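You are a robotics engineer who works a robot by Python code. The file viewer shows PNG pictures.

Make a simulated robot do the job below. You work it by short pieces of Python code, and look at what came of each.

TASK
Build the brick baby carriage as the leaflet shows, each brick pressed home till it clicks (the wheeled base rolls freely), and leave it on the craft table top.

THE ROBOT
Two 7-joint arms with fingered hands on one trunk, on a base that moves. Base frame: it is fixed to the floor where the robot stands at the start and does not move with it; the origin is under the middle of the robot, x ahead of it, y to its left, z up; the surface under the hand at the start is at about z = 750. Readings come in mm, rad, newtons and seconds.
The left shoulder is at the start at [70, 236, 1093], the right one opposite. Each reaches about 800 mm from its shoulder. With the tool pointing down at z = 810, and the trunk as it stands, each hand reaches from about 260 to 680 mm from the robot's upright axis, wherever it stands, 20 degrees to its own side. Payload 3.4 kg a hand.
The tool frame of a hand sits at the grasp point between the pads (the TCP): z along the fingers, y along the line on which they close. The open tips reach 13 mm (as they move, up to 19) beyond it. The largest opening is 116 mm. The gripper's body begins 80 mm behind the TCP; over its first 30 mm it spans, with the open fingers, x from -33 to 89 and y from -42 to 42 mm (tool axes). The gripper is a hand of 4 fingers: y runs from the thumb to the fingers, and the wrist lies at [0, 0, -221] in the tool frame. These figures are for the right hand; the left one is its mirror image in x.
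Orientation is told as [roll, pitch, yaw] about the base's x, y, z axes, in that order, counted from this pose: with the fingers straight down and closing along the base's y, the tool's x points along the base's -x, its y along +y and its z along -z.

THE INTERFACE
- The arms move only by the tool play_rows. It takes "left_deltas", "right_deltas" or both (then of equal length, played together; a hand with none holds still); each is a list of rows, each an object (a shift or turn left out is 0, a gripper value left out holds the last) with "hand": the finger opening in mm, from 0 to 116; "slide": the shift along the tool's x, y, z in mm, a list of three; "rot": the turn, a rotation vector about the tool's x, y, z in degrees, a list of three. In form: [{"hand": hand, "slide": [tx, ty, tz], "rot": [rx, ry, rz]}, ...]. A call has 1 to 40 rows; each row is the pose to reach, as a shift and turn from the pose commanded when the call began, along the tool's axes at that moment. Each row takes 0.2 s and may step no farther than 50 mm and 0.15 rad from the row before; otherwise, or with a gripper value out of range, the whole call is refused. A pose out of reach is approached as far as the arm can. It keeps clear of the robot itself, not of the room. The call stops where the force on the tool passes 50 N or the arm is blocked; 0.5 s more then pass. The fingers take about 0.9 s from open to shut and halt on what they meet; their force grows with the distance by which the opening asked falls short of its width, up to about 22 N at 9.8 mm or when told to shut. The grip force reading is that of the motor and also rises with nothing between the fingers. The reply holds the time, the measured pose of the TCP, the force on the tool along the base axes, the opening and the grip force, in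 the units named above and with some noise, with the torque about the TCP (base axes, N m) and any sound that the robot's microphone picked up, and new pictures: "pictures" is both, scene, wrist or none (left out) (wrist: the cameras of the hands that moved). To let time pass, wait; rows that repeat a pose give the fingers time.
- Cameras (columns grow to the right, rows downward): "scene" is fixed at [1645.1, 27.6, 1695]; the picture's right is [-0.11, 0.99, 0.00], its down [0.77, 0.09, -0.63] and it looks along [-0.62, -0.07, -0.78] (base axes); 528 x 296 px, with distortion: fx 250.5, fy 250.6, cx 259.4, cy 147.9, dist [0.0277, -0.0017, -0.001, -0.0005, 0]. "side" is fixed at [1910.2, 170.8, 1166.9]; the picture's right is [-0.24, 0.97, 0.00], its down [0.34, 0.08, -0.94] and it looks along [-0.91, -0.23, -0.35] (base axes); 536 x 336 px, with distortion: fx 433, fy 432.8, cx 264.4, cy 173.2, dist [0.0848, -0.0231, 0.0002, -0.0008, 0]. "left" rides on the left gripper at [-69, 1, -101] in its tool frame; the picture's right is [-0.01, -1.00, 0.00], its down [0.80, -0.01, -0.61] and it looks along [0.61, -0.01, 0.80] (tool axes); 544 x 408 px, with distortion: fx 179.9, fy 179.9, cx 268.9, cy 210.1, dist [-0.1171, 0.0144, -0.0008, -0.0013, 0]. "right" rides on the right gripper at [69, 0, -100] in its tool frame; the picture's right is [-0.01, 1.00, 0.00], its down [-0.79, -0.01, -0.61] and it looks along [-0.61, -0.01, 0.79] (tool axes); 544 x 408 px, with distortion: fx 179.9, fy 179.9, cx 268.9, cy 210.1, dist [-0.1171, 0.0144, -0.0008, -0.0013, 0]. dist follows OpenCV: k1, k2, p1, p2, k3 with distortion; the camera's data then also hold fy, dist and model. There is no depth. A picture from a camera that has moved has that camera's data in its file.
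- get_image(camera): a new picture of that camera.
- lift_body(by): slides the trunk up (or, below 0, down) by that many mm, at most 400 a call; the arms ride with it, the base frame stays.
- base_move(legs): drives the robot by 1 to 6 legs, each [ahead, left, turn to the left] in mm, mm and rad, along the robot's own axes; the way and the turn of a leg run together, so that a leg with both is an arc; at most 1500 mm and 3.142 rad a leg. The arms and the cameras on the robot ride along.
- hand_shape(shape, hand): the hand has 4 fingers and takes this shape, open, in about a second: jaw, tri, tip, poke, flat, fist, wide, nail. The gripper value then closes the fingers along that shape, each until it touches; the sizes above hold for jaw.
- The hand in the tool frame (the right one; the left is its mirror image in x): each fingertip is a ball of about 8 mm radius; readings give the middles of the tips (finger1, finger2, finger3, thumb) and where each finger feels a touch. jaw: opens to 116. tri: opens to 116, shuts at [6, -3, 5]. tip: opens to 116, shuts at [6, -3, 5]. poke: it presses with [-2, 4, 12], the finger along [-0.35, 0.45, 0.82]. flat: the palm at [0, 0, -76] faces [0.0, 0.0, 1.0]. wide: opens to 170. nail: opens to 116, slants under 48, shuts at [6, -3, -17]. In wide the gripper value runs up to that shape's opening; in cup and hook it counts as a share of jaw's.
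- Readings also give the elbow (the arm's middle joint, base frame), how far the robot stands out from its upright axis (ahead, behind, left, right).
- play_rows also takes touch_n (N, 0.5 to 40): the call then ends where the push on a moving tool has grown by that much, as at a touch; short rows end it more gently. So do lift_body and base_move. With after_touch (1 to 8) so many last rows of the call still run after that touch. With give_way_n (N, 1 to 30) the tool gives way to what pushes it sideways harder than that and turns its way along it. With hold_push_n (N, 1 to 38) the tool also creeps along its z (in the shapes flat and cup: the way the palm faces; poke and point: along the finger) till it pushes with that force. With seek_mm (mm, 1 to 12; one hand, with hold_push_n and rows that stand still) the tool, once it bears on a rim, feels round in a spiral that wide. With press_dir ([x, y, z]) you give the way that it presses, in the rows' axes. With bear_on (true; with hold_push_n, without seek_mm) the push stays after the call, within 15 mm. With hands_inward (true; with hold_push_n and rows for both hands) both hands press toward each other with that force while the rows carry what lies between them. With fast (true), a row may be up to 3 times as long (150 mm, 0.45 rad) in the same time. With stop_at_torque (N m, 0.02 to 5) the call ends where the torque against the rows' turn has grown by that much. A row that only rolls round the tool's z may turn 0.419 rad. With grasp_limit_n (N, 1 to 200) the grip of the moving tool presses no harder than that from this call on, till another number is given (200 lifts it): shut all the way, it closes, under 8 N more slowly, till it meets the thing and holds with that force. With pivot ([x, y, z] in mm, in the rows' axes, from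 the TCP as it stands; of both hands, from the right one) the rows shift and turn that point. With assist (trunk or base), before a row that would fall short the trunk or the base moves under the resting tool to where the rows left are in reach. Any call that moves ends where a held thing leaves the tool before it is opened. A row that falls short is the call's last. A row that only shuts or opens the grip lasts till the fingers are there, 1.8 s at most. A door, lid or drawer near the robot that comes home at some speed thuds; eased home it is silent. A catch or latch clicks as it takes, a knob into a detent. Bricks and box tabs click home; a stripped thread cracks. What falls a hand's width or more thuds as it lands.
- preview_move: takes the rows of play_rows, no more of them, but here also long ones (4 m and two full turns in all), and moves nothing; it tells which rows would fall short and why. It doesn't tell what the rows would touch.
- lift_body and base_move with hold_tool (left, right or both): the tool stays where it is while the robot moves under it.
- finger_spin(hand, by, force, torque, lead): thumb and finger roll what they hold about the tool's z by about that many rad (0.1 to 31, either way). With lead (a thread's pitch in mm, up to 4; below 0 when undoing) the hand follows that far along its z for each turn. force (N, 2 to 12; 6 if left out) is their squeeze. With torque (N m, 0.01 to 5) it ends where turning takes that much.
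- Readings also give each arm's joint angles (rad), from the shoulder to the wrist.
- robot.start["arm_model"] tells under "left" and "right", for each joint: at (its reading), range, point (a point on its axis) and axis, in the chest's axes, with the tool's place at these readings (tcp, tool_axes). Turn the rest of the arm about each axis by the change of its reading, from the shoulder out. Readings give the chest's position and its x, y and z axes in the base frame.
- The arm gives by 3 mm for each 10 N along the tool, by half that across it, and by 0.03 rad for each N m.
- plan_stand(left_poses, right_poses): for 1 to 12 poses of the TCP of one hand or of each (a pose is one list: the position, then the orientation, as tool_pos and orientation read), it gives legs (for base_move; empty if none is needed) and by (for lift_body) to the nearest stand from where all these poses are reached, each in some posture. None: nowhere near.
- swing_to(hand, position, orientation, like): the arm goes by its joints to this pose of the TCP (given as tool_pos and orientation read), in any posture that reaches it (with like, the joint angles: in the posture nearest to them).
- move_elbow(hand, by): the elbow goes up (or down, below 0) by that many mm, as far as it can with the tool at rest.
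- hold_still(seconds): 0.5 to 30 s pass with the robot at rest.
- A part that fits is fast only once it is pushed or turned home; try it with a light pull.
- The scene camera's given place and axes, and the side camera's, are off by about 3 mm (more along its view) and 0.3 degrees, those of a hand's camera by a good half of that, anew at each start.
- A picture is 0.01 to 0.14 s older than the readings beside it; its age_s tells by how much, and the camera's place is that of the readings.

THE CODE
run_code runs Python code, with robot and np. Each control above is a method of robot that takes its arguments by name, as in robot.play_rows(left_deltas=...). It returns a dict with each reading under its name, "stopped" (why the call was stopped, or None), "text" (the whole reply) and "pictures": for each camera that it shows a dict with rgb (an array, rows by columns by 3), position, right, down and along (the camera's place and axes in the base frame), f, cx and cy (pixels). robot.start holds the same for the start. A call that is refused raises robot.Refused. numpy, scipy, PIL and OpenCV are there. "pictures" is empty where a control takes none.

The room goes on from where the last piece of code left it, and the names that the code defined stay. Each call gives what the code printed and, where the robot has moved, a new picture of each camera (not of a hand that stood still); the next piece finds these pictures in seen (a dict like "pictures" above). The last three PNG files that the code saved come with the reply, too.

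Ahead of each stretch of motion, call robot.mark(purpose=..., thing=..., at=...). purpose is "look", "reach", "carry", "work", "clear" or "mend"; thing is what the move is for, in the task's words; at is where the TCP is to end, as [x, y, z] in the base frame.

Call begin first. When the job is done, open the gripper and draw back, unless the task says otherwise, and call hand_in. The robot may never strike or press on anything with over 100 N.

Request:
begin()

```text
The code runs in /workdir/runs/start0.
clock: 0.0
left_tool_pos: [396.9, 110.1, 976.9]
left_orientation: [-0.001, 0.002, 0.001]
left_force: [0.7, -0.1, 0.0]
left_wrist_torque: [-0.02, 0.02, 0.01]
left_gripper_width: 115.9
left_grasp_force: 0.1
left_shape: jaw
left_fingertips: [[-19.4, 65.2, 4.7], [19.4, 66.3, 5.1], [18.4, -66.3, 5.7], [-18.9, -66.6, 5.3]]
left_joint angles: [1.41, 0.607, -1.056, 1.99, -1.522, 2.011, -0.213]
left_elbow: [307.1, 371.8, 1069.6]
right_tool_pos: [351.0, -214.6, 1017.9]
right_orientation: [-0.002, 0.0, -0.002]
right_force: [-0.3, 0.0, -1.1]
right_wrist_torque: [0.01, 0.01, -0.01]
right_gripper_width: 115.8
right_grasp_force: 0.2
right_shape: jaw
right_fingertips: [[18.9, 65.8, 4.6], [-18.6, 66.7, 5.3], [-18.7, -66.8, 6.2], [19.4, -65.5, 4.9]]
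right_joint angles: [1.538, 1.044, -1.004, 2.196, -1.25, 2.011, 2.791]
right_elbow: [229.8, -461.3, 1103.7]
trunk travel left (down, up): [-600.0, 340.0]
robot x, y, heading: [-0.6, 0.9, 0.001]
stands out: [492.0, 263.0, 443.0, 532.0]
chest position: [3.4, -0.7, 1092.7]
chest axes: [[1.0, 0.0, -0.0025], [0.0, 1.0, 0.0005], [0.0025, -0.0005, 1.0]]
at 0 s; pictures: scene, right, left, side
```

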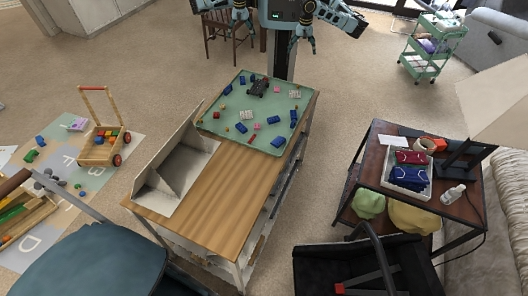

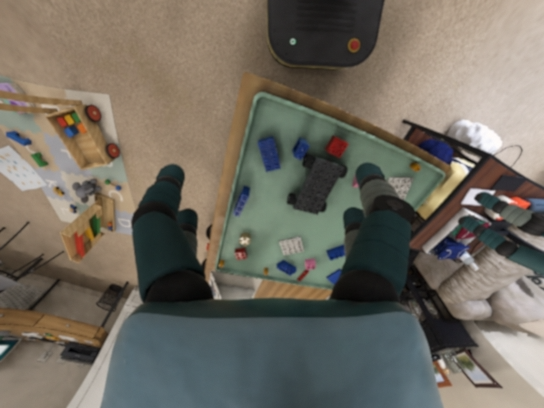

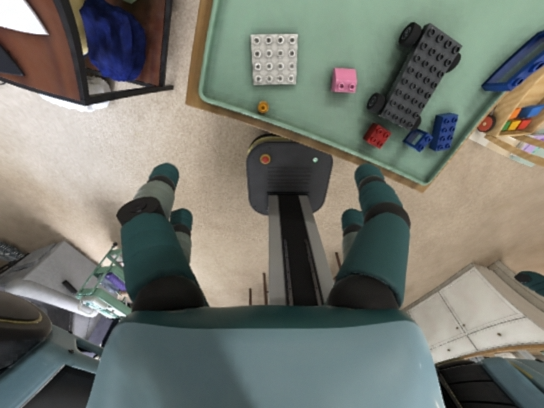

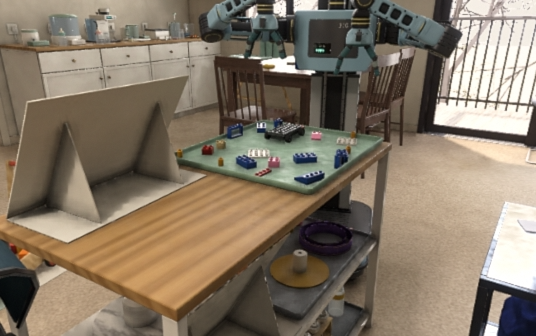

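```python
import cv2, json
from PIL import Image
print(robot.start.keys())
P=robot.start['pictures']
for k,v in P.items():
    print(k,{a:(b if a!='rgb' else b.shape) for a,b in v.items()})
def up(rgb,box=None,s=3,name='a.png'):
    im=Image.fromarray(rgb)
    if box: im=im.crop(box)
    im=im.resize((int(im.width*s),int(im.height*s)),Image.LANCZOS); im.save(name)
up(P['scene']['rgb'],(110,50,340,230),6,'a.png')
up(P['side']['rgb'],(0,60,400,260),4,'b.png')
up(P['right']['rgb'],(190,60,460,310),5,'c.png')
print(robot.start['arm_model'])
```

```text
dict_keys(['stopped', 'text', 'clock', 'left_tool_pos', 'left_orientation', 'left_force', 'left_wrist_torque', 'left_gripper_width', 'left_grasp_force', 'left_shape', 'left_fingertips', 'left_joint angles', 'left_elbow', 'right_tool_pos', 'right_orientation', 'right_force', 'right_wrist_torque', 'right_gripper_width', 'right_grasp_force', 'right_shape', 'right_fingertips', 'right_joint angles', 'right_elbow', 'trunk travel left (down, up)', 'robot x, y, heading', 'stands out', 'chest position', 'chest axes', 'pictures', 'arm_model'])
scene {'position': array([1645.1,   27.6, 1695. ]), 'right': array([-0.1113,  0.9938,  0.    ]), 'down': array([ 0.7743,  0.0867, -0.6268]), 'along': array([-0.6229, -0.0698, -0.7792]), 'f': 250.5, 'cx': 259.4, 'cy': 147.9, 'fy': 250.6, 'dist': array([ 0.0277, -0.0017, -0.001 , -0.0005,  0.    ]), 'model': 'radial', 'age_s': 0.058, 'rgb': (296, 528, 3)}
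right {'position': array([ 281.2, -214.7, 1118.4]), 'right': array([ 8.8e-03,  1.0e+00, -6.0e-04]), 'down': array([ 0.7944, -0.0066,  0.6073]), 'along': array([ 0.6073, -0.0058, -0.7945]), 'f': 179.9, 'cx': 268.9, 'cy': 210.1, 'fy': 179.9, 'dist': array([-0.1171,  0.0144, -0.0008, -0.0013,  0.    ]), 'model': 'radial', 'age_s': 0.016, 'rgb': (408, 544, 3)}
left {'position': array([ 464. ,  110.1, 1077.3]), 'right': array([ 8.8e-03, -1.0e+00,  6.0e-04]), 'down': array([-0.7929, -0.0067,  0.6093]), 'along': array([-0.6093, -0.0058, -0.7929]), 'f': 179.9, 'cx': 268.9, 'cy': 210.1, 'fy': 179.9, 'dist': array([-0.1171,  0.0144, -0.0008, -0.0013,  0.    ]), 'model': 'radial', 'age_s': 0.044, 'rgb': (408, 544, 3)}
side {'position': array([1910.2,  170.8, 1166.9]), 'right': array([-0.2421,  0.9703,  0.    ]), 'down': array([ 0.3399,  0.0848, -0.9366]), 'along': array([-0.9088, -0.2267, -0.3503]), 'f': 433.0, 'cx': 264.4, 'cy': 173.2, 'fy': 432.8, 'dist': array([ 0.0848, -0.0231,  0.0002, -0.0008,  0.    ]), 'model': 'radial', 'age_s': 0.054, 'rgb': (336, 536, 3)}
{'left': {'at': [1.4104, 0.60807, -1.05523, 1.99002, -1.5214, 2.00975, -0.21241], 'range': [[-1.15192, 2.96706], [-0.40143, 2.56563], [-2.56563, 2.56563], [0.03491, 2.51327], [-2.86234, 2.86234], [-2.00713, 2.00713], [-3.00197, 3.00197]], 'point': [[67.2, 169.7, 0.2], [67.2, 236.6, 0.2], [133.7, 283.5, -10.5], [305.2, 372.4, -23.5], [351.4, 293.1, 19.3], [390.5, 110.5, 107.3], [390.7, 110.5, 52.3]], 'axis': [[0.0, -1.0, 0.0005], [0.1572, 0.0005, 0.9876], [-0.8106, -0.5712, 0.1293], [0.1413, -0.405, -0.9033], [-0.1892, 0.8846, -0.4262], [0.9775, 0.2109, 0.0038], [-0.004, 0.0005, 1.0]], 'slides': [False, False, False, False, False, False, False], 'tcp': [391.4, 110.4, -114.1], 'tool_axes': [[-1.0, -0.0001, -0.004], [0.0,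 1.0, -0.0005], [0.004, -0.0005, -1.0]]}, 'right': {'at': [1.53816, 1.04388, -1.00391, 2.19632, -1.24966, 2.00992, 2.79026], 'range': [[-1.15192, 2.96706], [-0.40143, 2.56563], [-2.56563, 2.56563], [0.03491, 2.51327], [-2.86234, 2.86234], [-2.00713, 2.00713], [-3.00197, 3.00197]], 'point': [[67.2, -168.7, 0.3], [67.2, -235.6, 0.4], [108.5, -306.5, -0.8], [226.1, -459.8, 11.1], [280.3, -390.2, 60.8], [344.2, -214.8, 148.7], [344.4, -214.8, 93.7]], 'axis': [[0.0, -1.0, 0.0005], [-0.03, -0.0005, -0.9995], [0.5027, -0.8644, -0.0147], [-0.4387, -0.2697, 0.8572], [0.3096, 0.8502, 0.4259], [-0.939, 0.344, -0.004], [0.0041, -0.0005, -1.0]], 'slides': [False, False, False, False, False, False, False], 'tcp': [345.1, -214.9, -72.7], 'tool_axes': [[-1.0, -0.0002, -0.0041], [-0.0002, 1.0, -0.0005], [0.0041, -0.0005, -1.0]]}}
at 0 s; pictures: a.png, b.png, c.png
```

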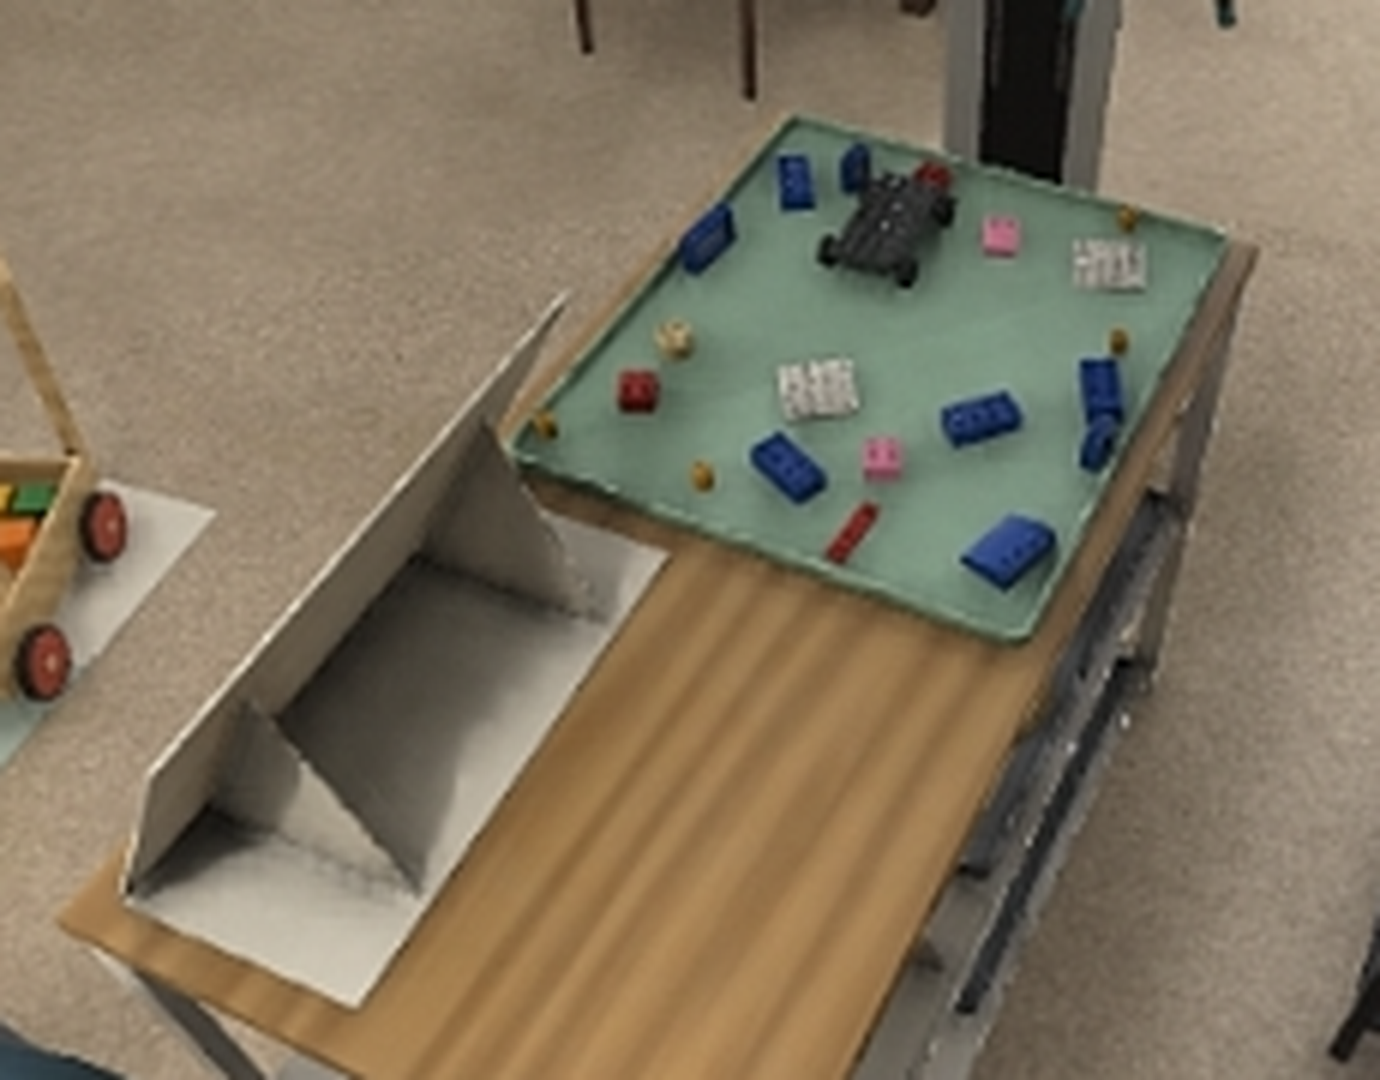

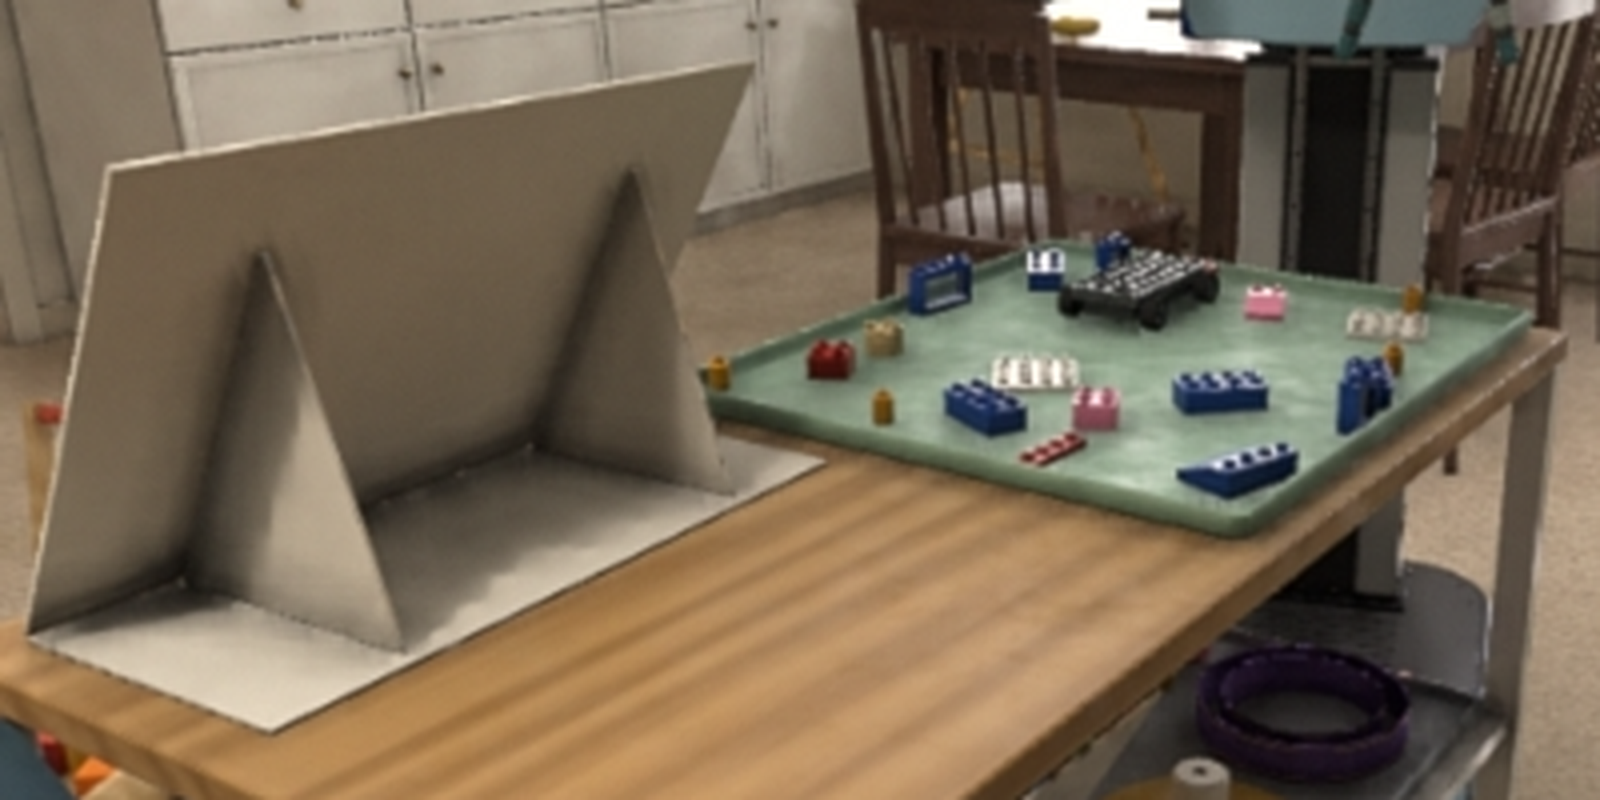

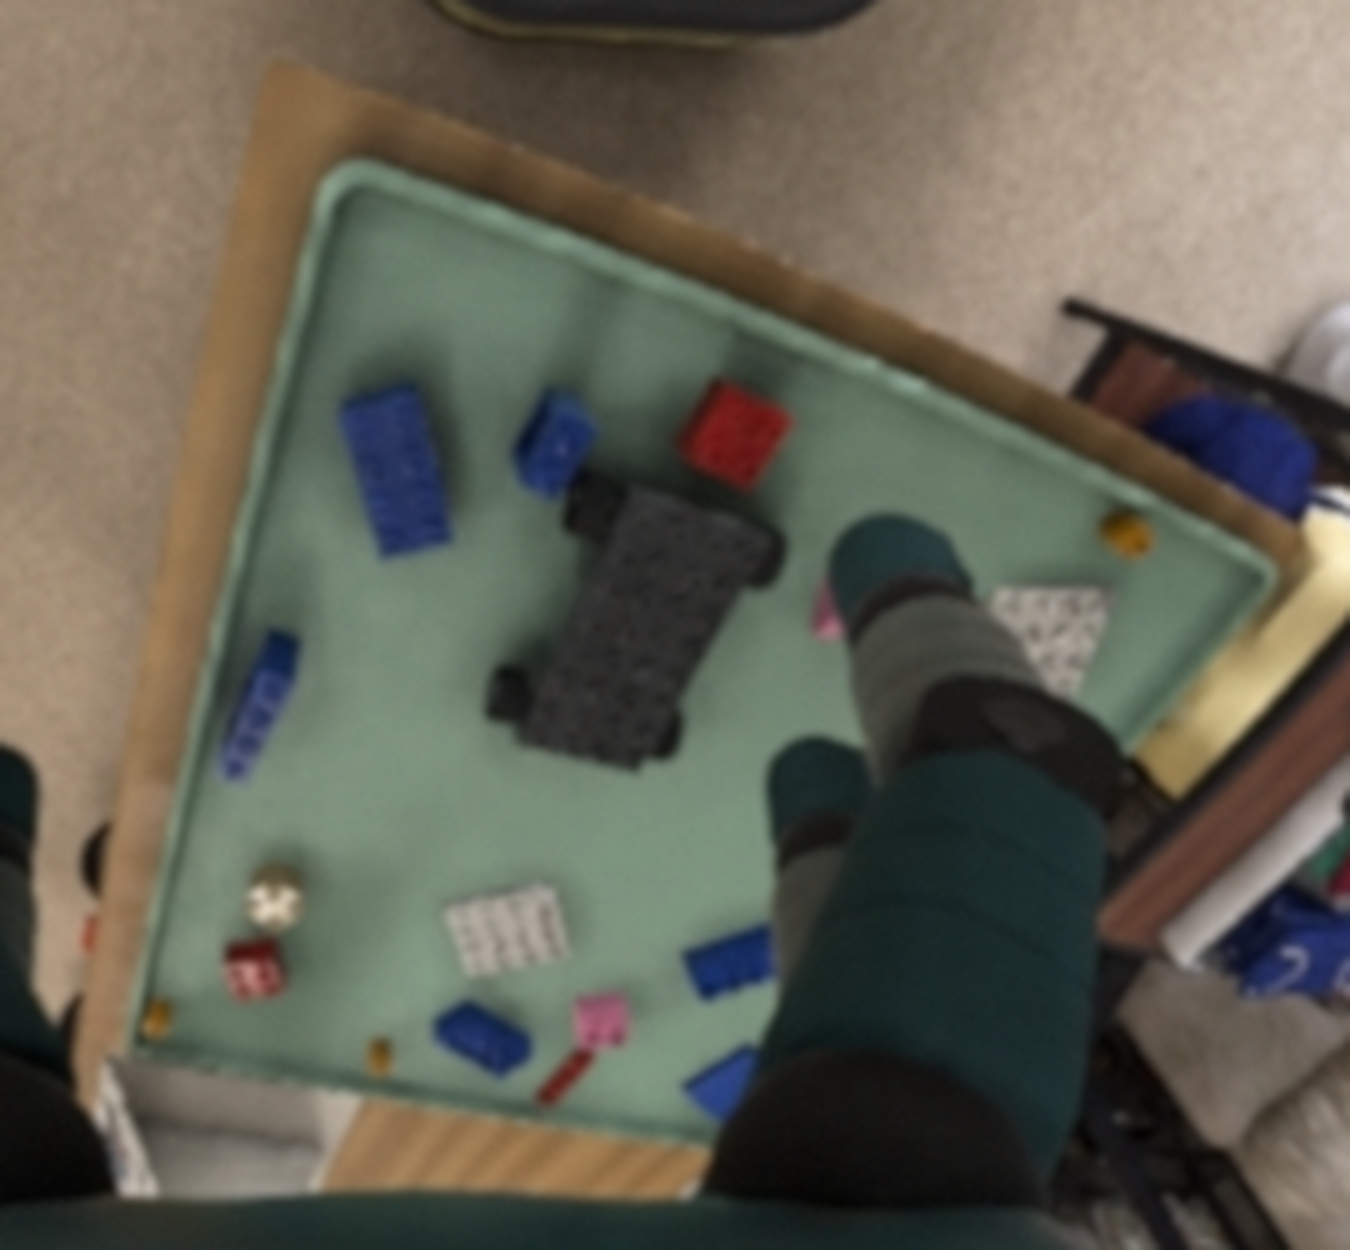

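```python
from scipy.spatial.transform import Rotation as Rot
np.set_printoptions(precision=1,suppress=True,linewidth=160)
def Kd(c): return np.array([[c['f'],0,c['cx']],[0,c.get('fy',c['f']),c['cy']],[0,0,1.]]),np.array(c['dist'],float)
def Rc(c):
    M=np.array([c['right'],c['down'],c['along']],float).T
    u,s,vt=np.linalg.svd(M); return u@vt
def ray(c,uv):
    K,d=Kd(c)
    n=cv2.undistortPointsIter(np.array(uv,float).reshape(-1,1,2),K,d,None,None,(3,100,1e-9)).reshape(-1,2)
    r=(Rc(c)@np.c_[n,np.ones(len(n))].T).T
    return r/np.linalg.norm(r,axis=1)[:,None]
def onz(c,uv,z):
    r=ray(c,uv); p=np.array(c['position'],float)
    o=p+r*((z-p[2])/r[:,2])[:,None]
    return o[0] if np.ndim(uv)==1 else o
def proj(c,X):
    K,d=Kd(c); X=np.array(X,float); one=X.ndim==1
    Y=(X.reshape(-1,3)-c['position'])@Rc(c)
    o=cv2.projectPoints(Y,np.zeros(3),np.zeros(3),K,d)[0].reshape(-1,2)
    return o[0] if one else o
def tri(obs):
    A=np.zeros((3,3));b=np.zeros(3)
    for c,uv in obs:
        r=ray(c,uv)[0];M=np.eye(3)-np.outer(r,r);A+=M;b+=M@c['position']
    X=np.linalg.solve(A,b)
    return X,[np.round(proj(c,X)-uv,1) for c,uv in obs]
S=P['scene'];D=P['side'];R0=P['right'];L0=P['left']
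sc=lambda x,y:np.array([110+x/6-.5,50+y/6-.5])
sd=lambda x,y:np.array([x/4-.5,60+y/4-.5])
rc=lambda x,y:np.array([190+x/5-.5,60+y/5-.5])
print('stand top near',tri([(S,sc(567,292)),(D,sd(753,62))]))
print('stand top far',tri([(S,sc(150,775)),(D,sd(107,167))]))
print('stand bot far',tri([(S,sc(124,897)),(D,sd(28,638))]))
print('stand base far',tri([(S,sc(358,1008)),(D,sd(272,732))]))
print('stand base near',tri([(S,sc(668,552)),(D,sd(826,461))]))
print('table corner',tri([(S,sc(1260,248)),(D,sd(1567,338))]))
print('pink',tri([(S,sc(882,452)),(D,sd(1096,398)),(R0,rc(603,1016))]))
print('red plate',tri([(S,sc(853,532)),(D,sd(1054,447)),(R0,rc(566,1077))]))
print('white',tri([(S,sc(818,386)),(D,sd(1036,368)),(R0,rc(508,928))]))
for n,p in dict(tc1=(60,918),tc2=(1260,248)).items(): print(n,onz(S,sc(*p),750))
print('tc',onz(R0,rc(275,60),750))
for n,p in dict(t1=(793,117),t2=(1230,236),t3=(1022,640),t4=(508,450)).items(): print(n,onz(S,sc(*p),765))
for n,p in dict(chair=(100,230),chair2=(160,250),chair3=(50,190),toy=(105,165),toy2=(130,135),mat=(145,135),mat2=(60,200)).items(): print(n,onz(S,p,0),onz(S,p,450))
up(L0['rgb'],(190,0,544,200),4,'a.png')
up(S['rgb'],None,3,'b.png')
up(R0['rgb'],None,3,'c.png')
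```

```text
stand top near (array([ 862. , -291.7, 1012.1]), [array([-0.1,  0. ]), array([ 0.1, -0. ])])
stand top far (array([1269.6, -411.6, 1014.6]), [array([-0.5,  0.2]), array([0.9, 0. ])])
stand bot far (array([1218.3, -561.4,  746.3]), [array([-0.7,  0.3]), array([ 1.5, -0.1])])
stand base far (array([1278.7, -373.5,  746.9]), [array([-0.4,  0.2]), array([ 0.9, -0.1])])
stand base near (array([ 867.7, -253.2,  745.8]), [array([-0.3,  0.1]), array([ 0.5, -0.1])])
table corner (array([402.1, 248.5, 734.8]), [array([-0.4,  0.1]), array([ 0.8, -0.1])])
pink (array([759.4, -87.7, 770.8]), [array([-0.2,  0.2]), array([ 0.6, -0.5]), array([-0.2, -0.1])])
red plate (array([ 843. , -100. ,  761.8]), [array([0.1, 0.1]), array([-0.2, -0.4]), array([ 0. , -0.2])])
white (array([ 680. , -153.8,  764.7]), [array([-0.1,  0.4]), array([ 0.3, -0.7]), array([-0.2, -0.3])])
tc1 [1238.  -592.9  750. ]
tc2 [420.8 247.6 750. ]
tc [ 265.7 -256.   750. ]
t1 [ 275.6 -239.   765. ]
t2 [424.9 215.7 765. ]
t3 [940.  44. 765.]
t4 [ 785.8 -405.8  765. ]
chair [ 1123.3 -1120.9     0. ] [1261.8 -816.   450. ]
chair2 [1208.5 -671.1    0. ] [1324.4 -485.6  450. ]
chair3 [  870.6 -1643.2     0. ] [ 1076.2 -1199.6   450. ]
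toy [  608.6 -1354.     -0. ] [ 883.8 -987.2  450. ]
toy2 [  272.4 -1295.7     0. ] [ 636.8 -944.4  450. ]
mat [  257.2 -1163.6    -0. ] [ 625.7 -847.3  450. ]
mat2 [  940.6 -1520.5     0. ] [ 1127.7 -1109.5   450. ]
at 0 s; pictures: a.png, b.png, c.png
```

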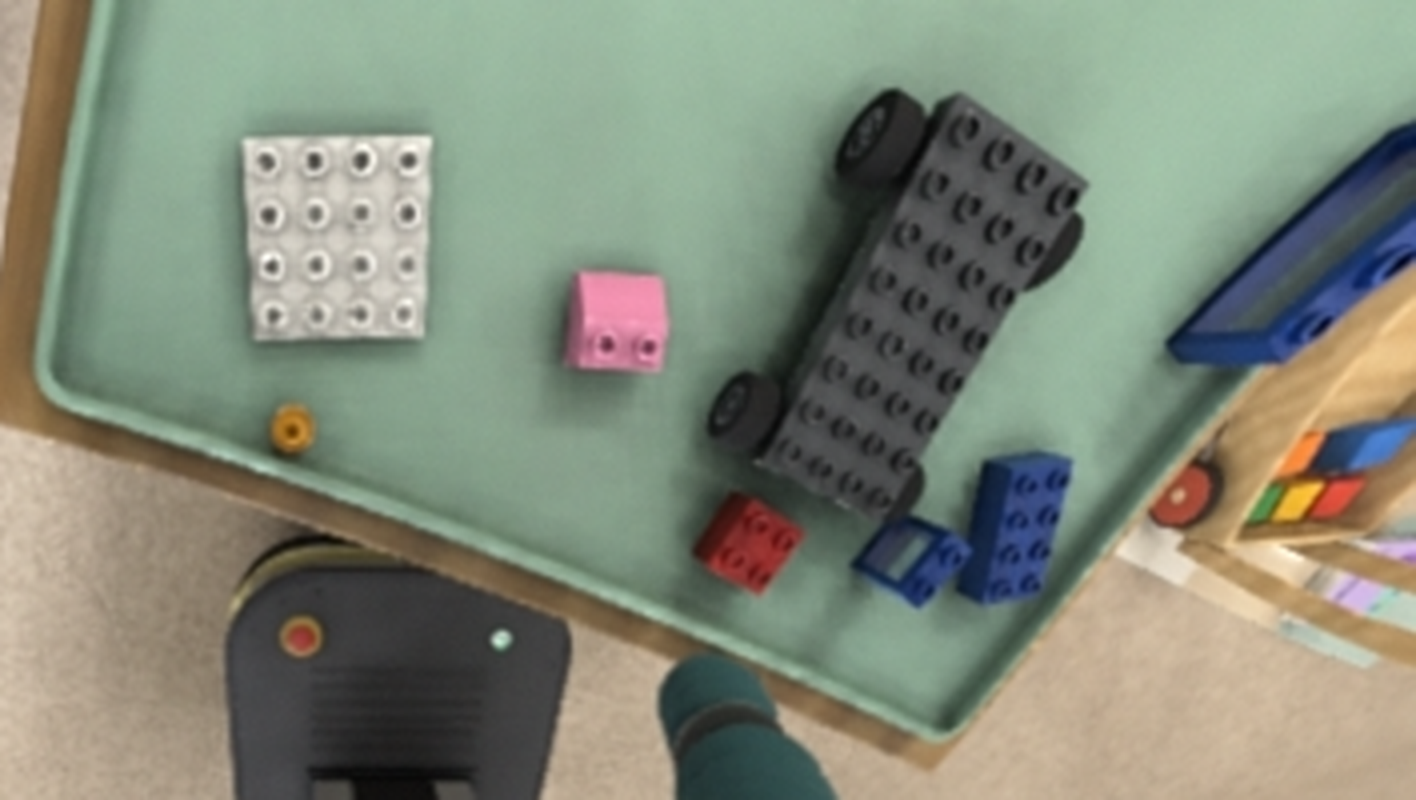

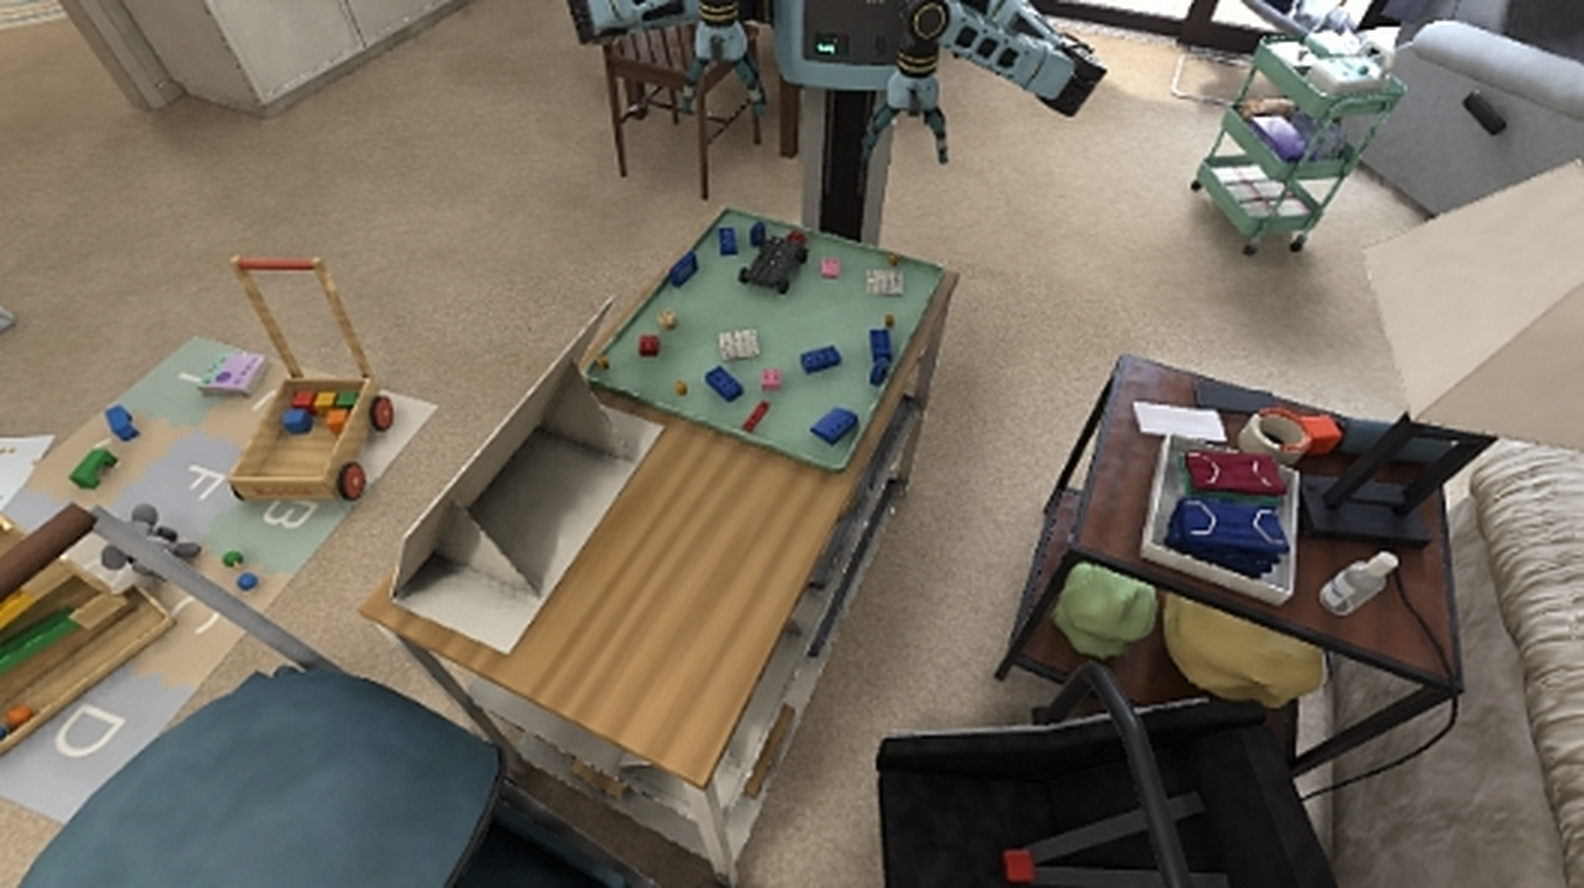

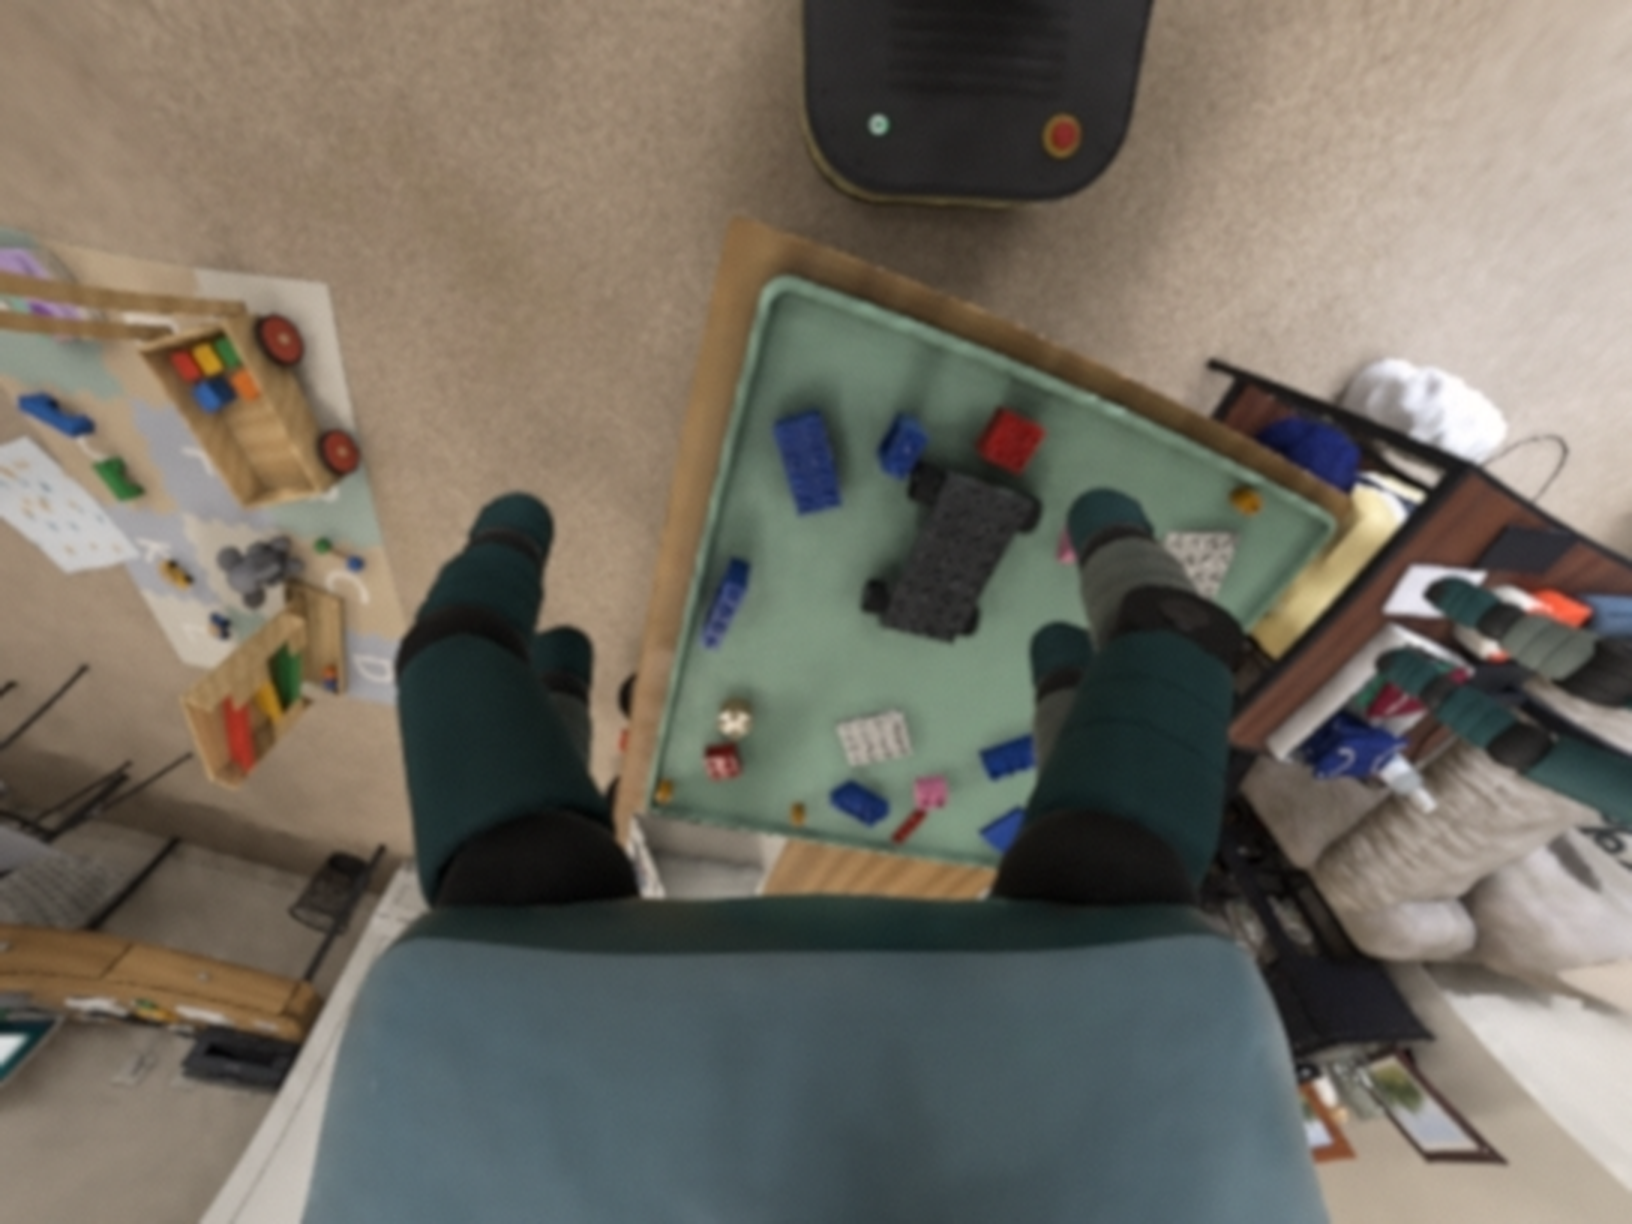

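```python
th=np.radians(-18.3);U=np.array([np.cos(th),np.sin(th),0]);V=np.array([-np.sin(th),np.cos(th),0]);Z=np.array([0,0,1.]);O=np.array([265,-256,0.])
def T(X): X=np.array(X,float)-O; return np.stack([X@U,X@V,X[...,2]],-1)
def W(t): t=np.array(t,float); return O+t[...,0:1]*U+t[...,1:2]*V+t[...,2:3]*Z
items=dict(blueA=(795,180),win2A=(855,165),redA=(932,175),base=(888,222),pinkslope=(1000,235),yelA=(1128,215),whiteA=(1108,262),win4=(707,236),tan=(675,338),redB=(637,388),yelB=(545,422),yelC=(703,474),whiteB=(818,386),blueB=(787,464),pink=(882,455),redplate=(853,532),blueC=(980,416),blueD=(1100,388),win2B=(1098,443),yelD=(1118,340),slope=(1008,550))
for n,p in items.items():
    X=onz(S,sc(*p),768);print(n,X,T(X))
print('floor')
for n,p in dict(chairleg=(705,197),chairleg2=(624,176),tleg=(790,157),mat=(437,406),mat2=(197,337),mat3=(260,620),wheel=(383,430),wheel2=(352,500),cab=(265,115),tableleg=(897,497),tableleg2=(730,885)).items():
    X=onz(S,np.array(p)/3,0);print(n,X,T(X))
for n,p,z in [('seat',(500,760),470),('seat2',(280,670),470),('arm',(90,515),700),('arm',(90,515),900),('handle',(320,262),480)]:
    X=onz(S,np.array(p)/3,z);print(n,X,T(X))
for p in [(805,60),(1150,20),(960,203),(830,170),(1110,170)]:
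    print([onz(R0,np.array(p)/3,z) for z in (100,200,300)])
print(T([0,0,0]))
```

```text
blueA [ 387.1 -219.4  768. ] [104.5  73.1 768. ]
win2A [ 355.5 -162.4  768. ] [ 56.5 117.3 768. ]
redA [363.3 -82.6 768. ] [ 38.9 195.5 768. ]
base [ 443.6 -118.2  768. ] [126.3 186.9 768. ]
pinkslope [451.5  -7.4 768. ] [ 99.  294.6 768. ]
yelA [406.6 116.  768. ] [ 17.7 397.7 768. ]
whiteA [480.9  98.3 768. ] [ 93.8 404.1 768. ]
win4 [ 485.1 -290.8  768. ] [219.9  36.1 768. ]
tan [ 633.1 -291.9  768. ] [360.7  81.5 768. ]
redB [ 701.4 -312.   768. ] [431.9  83.9 768. ]
yelB [ 752.1 -381.8  768. ] [501.9  33.5 768. ]
yelC [ 797.3 -234.   768. ] [498.5 188.  768. ]
whiteB [ 680.7 -153.1  768. ] [362.4 228.2 768. ]
blueB [ 777.9 -165.5  768. ] [458.6 247.  768. ]
pink [758.4 -86.7 768. ] [415.3 315.7 768. ]
redplate [847.4 -99.9 768. ] [503.9 331.1 768. ]
blueC [702.2  -7.3 768. ] [337.  373.5 768. ]
blueD [655.5  95.7 768. ] [260.3 456.6 768. ]
win2B [723.7  96.  768. ] [325.  478.2 768. ]
yelD [590.6 110.2 768. ] [194.2 449.9 768. ]
slope [852.6  27.2 768. ] [468.9 453.4 768. ]
floor
chairleg [-907.9 -546.3    0. ] [-1022.4  -643.9     0. ]
chairleg2 [-1014.   -894.5     0. ] [-1013.8 -1007.9     0. ]
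tleg [-1230.6  -245.1     0. ] [-1423.4  -459.2     0. ]
mat [  260.4 -1156.1     0. ] [ 278.2 -856.1    0. ]
mat2 [   63.1 -2023.1     0. ] [  363.2 -1741.1     0. ]
mat3 [  970.7 -1302.1     0. ] [ 998.5 -771.6    0. ]
wheel [  368.  -1273.8    -0. ] [ 417.4 -934.    -0. ]
wheel2 [  613.5 -1248.3    -0. ] [ 642.4 -832.7   -0. ]
cab [-1277.9 -2539.4     0. ] [ -747.9 -2652.4     0. ]
tableleg [439.9 219.8   0. ] [ 16.7 506.7   0. ]
tableleg2 [1401.1  -94.3    0. ] [1027.8  510.2    0. ]
seat [1340.8 -441.2  470. ] [1079.6  161.9  470. ]
seat2 [1239.3 -852.3  470. ] [1112.2 -260.2  470. ]
arm [ 1109.8 -1102.7   700. ] [1067.9 -538.6  700. ]
arm [1217.4 -875.5  900. ] [1098.7 -289.1  900. ]
handle [  216.6 -1301.1   480. ] [  282.3 -1007.5   480. ]
[array([  36.5, -214.1,  100. ]), array([  60.6, -214.1,  200. ]), array([  84.6, -214.2,  300. ])]
[array([-38.5, 283.8, 100. ]), array([ -7.1, 234.9, 200. ]), array([ 24.3, 185.9, 300. ])]
[array([219.9,  26.3, 100. ]), array([225.9,   2.6, 200. ]), array([231.9, -21. , 300. ])]
[array([ 179.1, -178. ,  100. ]), array([ 189.1, -181.6,  200. ]), array([ 199.2, -185.2,  300. ])]
[array([157.1, 262.5, 100. ]), array([169.3, 215.7, 200. ]), array([181.5, 168.8, 300. ])]
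[-332.   159.8    0. ]
at 0 s; pictures: none, as the robot has not moved
```

```python
R0m=np.diag([-1.,1,-1])
def ori2R(o): return Rot.from_euler('xyz',o).as_matrix()@R0m
def R2ori(R): return Rot.from_matrix(R@R0m).as_euler('xyz')
last=dict(robot.start)
def upd(r):
    global last
    last.update({k:v for k,v in r.items() if k!='pictures'}); return r
def pose(h): return np.array(last[h+'_tool_pos'],float),ori2R(last[h+'_orientation'])
def legs_to(pts):
    x,y,hd=last['robot x, y, heading'];out=[]
    for (u,v,phi) in pts:
        X=W([u,v,0]);h2=hd if phi is None else th+np.radians(phi)
        d=X[:2]-[x,y];dt=h2-hd
        a=hd+dt/2;k=1 if abs(dt)<1e-6 else (dt/2)/np.sin(dt/2)
        out.append([float(k*(d[0]*np.cos(a)+d[1]*np.sin(a))),float(k*(-d[0]*np.sin(a)+d[1]*np.cos(a))),float(dt)])
        x,y,hd=X[0],X[1],h2
    return out
lg=legs_to([(-345,-370,None),(300,-400,None)]);print(lg)
robot.mark(purpose='look',thing='leaflet',at=list(W([300,-400,977])+[397,110,0]))
r=upd(robot.base_move(legs=lg));print(r['text'])
```

```text
[[-178.6287693760136, -499.68165051994964, 0.0], [602.7283500602745, -231.61074248320043, 0.0]]
clock: 6.4
left_tool_pos: [813.5, -608.6, 977.2]
left_orientation: [0.001, 0.005, 0.006]
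left_force: [-0.6, 0.5, 0.0]
left_wrist_torque: [0.01, 0.04, -0.01]
left_gripper_width: 115.9
left_grasp_force: 0.2
left_shape: jaw
left_fingertips: [[-19.4, 65.2, 4.7], [19.4, 66.3, 5.1], [18.4, -66.3, 5.7], [-18.9, -66.6, 5.3]]
left_joint angles: [1.41, 0.607, -1.054, 1.993, -1.52, 2.011, -0.209]
left_elbow: [722.2, -346.3, 1069.3]
right_tool_pos: [768.7, -934.7, 1017.5]
right_orientation: [0.002, 0.003, 0.006]
right_force: [0.7, 0.2, 0.5]
right_wrist_torque: [0.01, 0.02, 0.03]
right_gripper_width: 115.8
right_grasp_force: 0.2
right_shape: jaw
right_fingertips: [[18.9, 65.8, 4.6], [-18.6, 66.7, 5.3], [-18.7, -66.8, 6.2], [19.4, -65.5, 4.9]]
right_joint angles: [1.539, 1.045, -1.002, 2.199, -1.244, 2.011, 2.793]
right_elbow: [646.2, -1179.1, 1103.3]
trunk travel left (down, up): [-600.0, 340.0]
robot x, y, heading: [417.0, -719.1, 0.005]
stands out: [493.0, 263.0, 442.0, 533.0]
chest position: [421.3, -721.1, 1093.0]
chest axes: [[1.0, 0.0046, -0.0045], [-0.0046, 1.0, 0.0012], [0.0045, -0.0012, 1.0]]
at 6 s; pictures: scene, right, left, side
```

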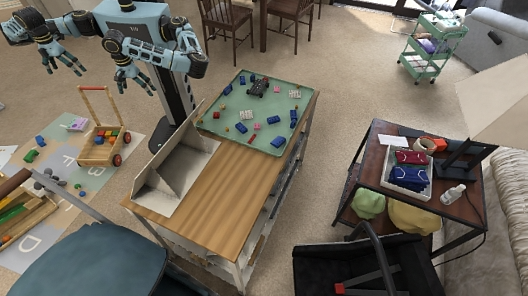

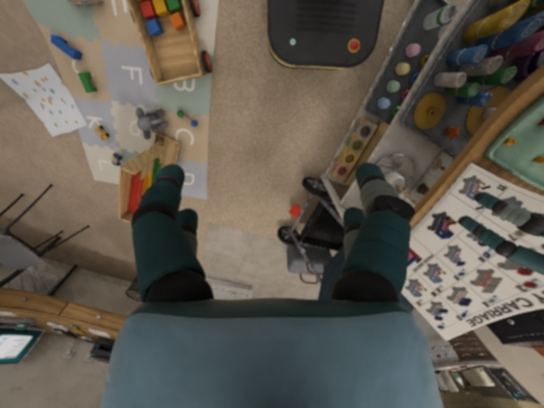

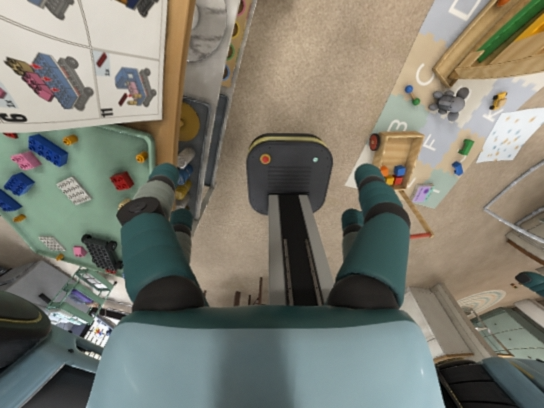

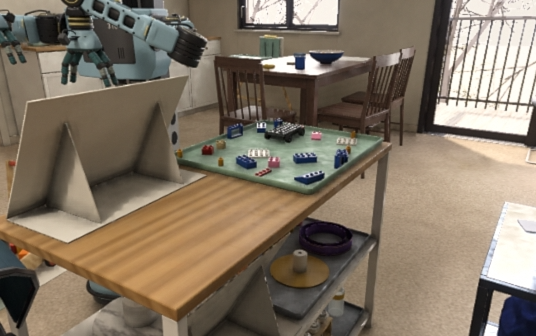

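```python
from scipy.spatial.transform import Slerp
def mkrows(h,wps,step=42,rstep=0.125,start=None,ease=True):
    """wps: list of (pos,R,hand or None); smooth path through them"""
    p0,Rs=pose(h) if start is None else start
    g0=last[h+'_gripper_width']
    ps=[p0];Rr=[Rs];gs=[g0];anyg=False
    for w in wps:
        ps.append(np.array(w[0],float));Rr.append(Rr[-1] if w[1] is None else w[1])
        g=w[2] if len(w)>2 else None
        anyg|=g is not None
        gs.append(gs[-1] if g is None else g)
    L=[0]
    for i in range(1,len(ps)):
        L.append(L[-1]+max(np.linalg.norm(ps[i]-ps[i-1])/step,Rot.from_matrix(Rr[i-1].T@Rr[i]).magnitude()/rstep,1e-3))
    L=np.array(L);tot=L[-1]
    if ease and tot>1.5:
        n=int(np.ceil(tot+1));w=np.ones(n);w[0]=w[-1]=.5;s=np.cumsum(w)/w.sum()*tot
    else:
        n=int(np.ceil(tot));s=np.arange(1,n+1)/n*tot
    s=np.minimum(s,tot)
    sl=Slerp(L,Rot.from_matrix(np.array(Rr)));rows=[]
    for t in s:
        p=np.array([np.interp(t,L,np.array(ps)[:,k]) for k in range(3)]);R=sl(t).as_matrix()
        row={'slide':[float(x) for x in Rs.T@(p-p0)],'rot':[float(x) for x in np.degrees(Rot.from_matrix(Rs.T@R).as_rotvec())]}
        if anyg: row['hand']=float(np.clip(np.interp(t,L,gs),0,116))
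        rows.append(row)
    return rows
def brief(r,hs=('left','right')):
    print('stopped:',r['stopped'],'clock',r.get('clock'))
    for h in hs:
        if h+'_tool_pos' in r:
            print(h,'pos',r[h+'_tool_pos'],'T',T(r[h+'_tool_pos']),'ori',r[h+'_orientation'],'F',r[h+'_force'],'tq',r[h+'_wrist_torque'],'w',r[h+'_gripper_width'],'g',r[h+'_grasp_force'],'q',r[h+'_joint angles'],'elb',T(r[h+'_elbow']))
    for l in r['text'].split('\n'):
        if not l.startswith(('left_tool','right_tool','left_ori','right_ori','left_force:','right_force:','left_wrist','right_wrist','left_gr','right_gr','left_shape','right_shape','left_fingertips','right_fingertips','left_joint','right_joint','left_elbow','right_elbow','trunk tr','stands','chest','clock','robot x')): print('  >',l)
def go(h,wps,**kw):
    mk={k:kw.pop(k) for k in ('step','rstep','ease','start') if k in kw}
    rows=mkrows(h,wps,**mk)
    r=upd(robot.play_rows(**{h+'_deltas':rows},**kw));brief(r,(h,));return r
def prev(h,wps,**mk):
    r=robot.preview_move(**{h+'_deltas':mkrows(h,wps,**mk)});print(r['text']);return r
# leaflet plane
TL=np.array([862,-291.7,1012.1]);TR=np.array([1269.6,-411.6,1014.6]);BR=np.array([1218.3,-561.4,746.3])
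lx=(TR-TL);lx[2]=0;lx/=np.linalg.norm(lx);ly=BR-TR;ly-=lx*(ly@lx);ly/=np.linalg.norm(ly);ln=np.cross(ly,lx)
print(lx*100,ly*100,ln*100,np.linalg.norm(TR-TL),np.linalg.norm(BR-TR))
def rect(c,org,ex,ey,w,hh,s=3,img=None):
    g=np.mgrid[0:int(hh*s),0:int(w*s)]
    X=org+(g[1].reshape(-1,1)+.5)/s*ex+(g[0].reshape(-1,1)+.5)/s*ey
    Y=(X-c['position'])@Rc(c);K,d=Kd(c)
    x=Y[:,0]/Y[:,2];y=Y[:,1]/Y[:,2];r2=x*x+y*y;k=1+d[0]*r2+d[1]*r2*r2
    xd=x*k+2*d[2]*x*y+d[3]*(r2+2*x*x);yd=y*k+d[2]*(r2+2*y*y)+2*d[3]*x*y
    mx=(K[0,0]*xd+K[0,2]);my=(K[1,1]*yd+K[1,2]);mx[Y[:,2]<=0]=-10
    im=c['rgb'] if img is None else img
    return np.clip(cv2.remap(im.astype(np.float32),mx.reshape(g[0].shape).astype(np.float32),my.reshape(g[0].shape).astype(np.float32),cv2.INTER_LANCZOS4),0,255).astype(np.uint8)
Image.fromarray(rect(seen['right'],TL-10*lx-10*ly,lx,ly,445,330,3)).save('a.png')
Image.fromarray(rect(seen['left'],TL-10*lx-10*ly,lx,ly,445,330,3)).save('b.png')
def lookpose(x,y,d,a):
    a=np.radians(a);Vh=np.cross(Z,lx)
    z=Vh*np.sin(a)-Z*np.cos(a);xx=Vh*np.cos(a)+Z*np.sin(a);R=np.c_[xx,np.cross(z,xx),z]
    cam=TL+x*lx+y*ly+d*ln
    return cam-R@np.array([-69,1,-101]),R
p,R=lookpose(212,90,200,52);print(p,T(p),T(p-221*R[:,2]))
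prev('left',[(p,R)])
```

```text
[ 95.9 -28.2   0. ] [-14.3 -48.7 -86.1] [-24.3 -82.6  50.8] 424.87647616689713 311.53911471916336
[1037.4 -443.3 1028.3] [ 792.1   64.7 1028.3] [ 797.9 -109.3 1164.4]
every row is in reach
left fingertips at the last pose, as now bent (base frame): [[1097.0, -470.0, 1011.0], [1103.0, -447.0, 1041.0], [977.0, -410.0, 1041.0], [970.0, -432.0, 1011.0]]
at 6 s; pictures: scene, side, a.png, b.png
```

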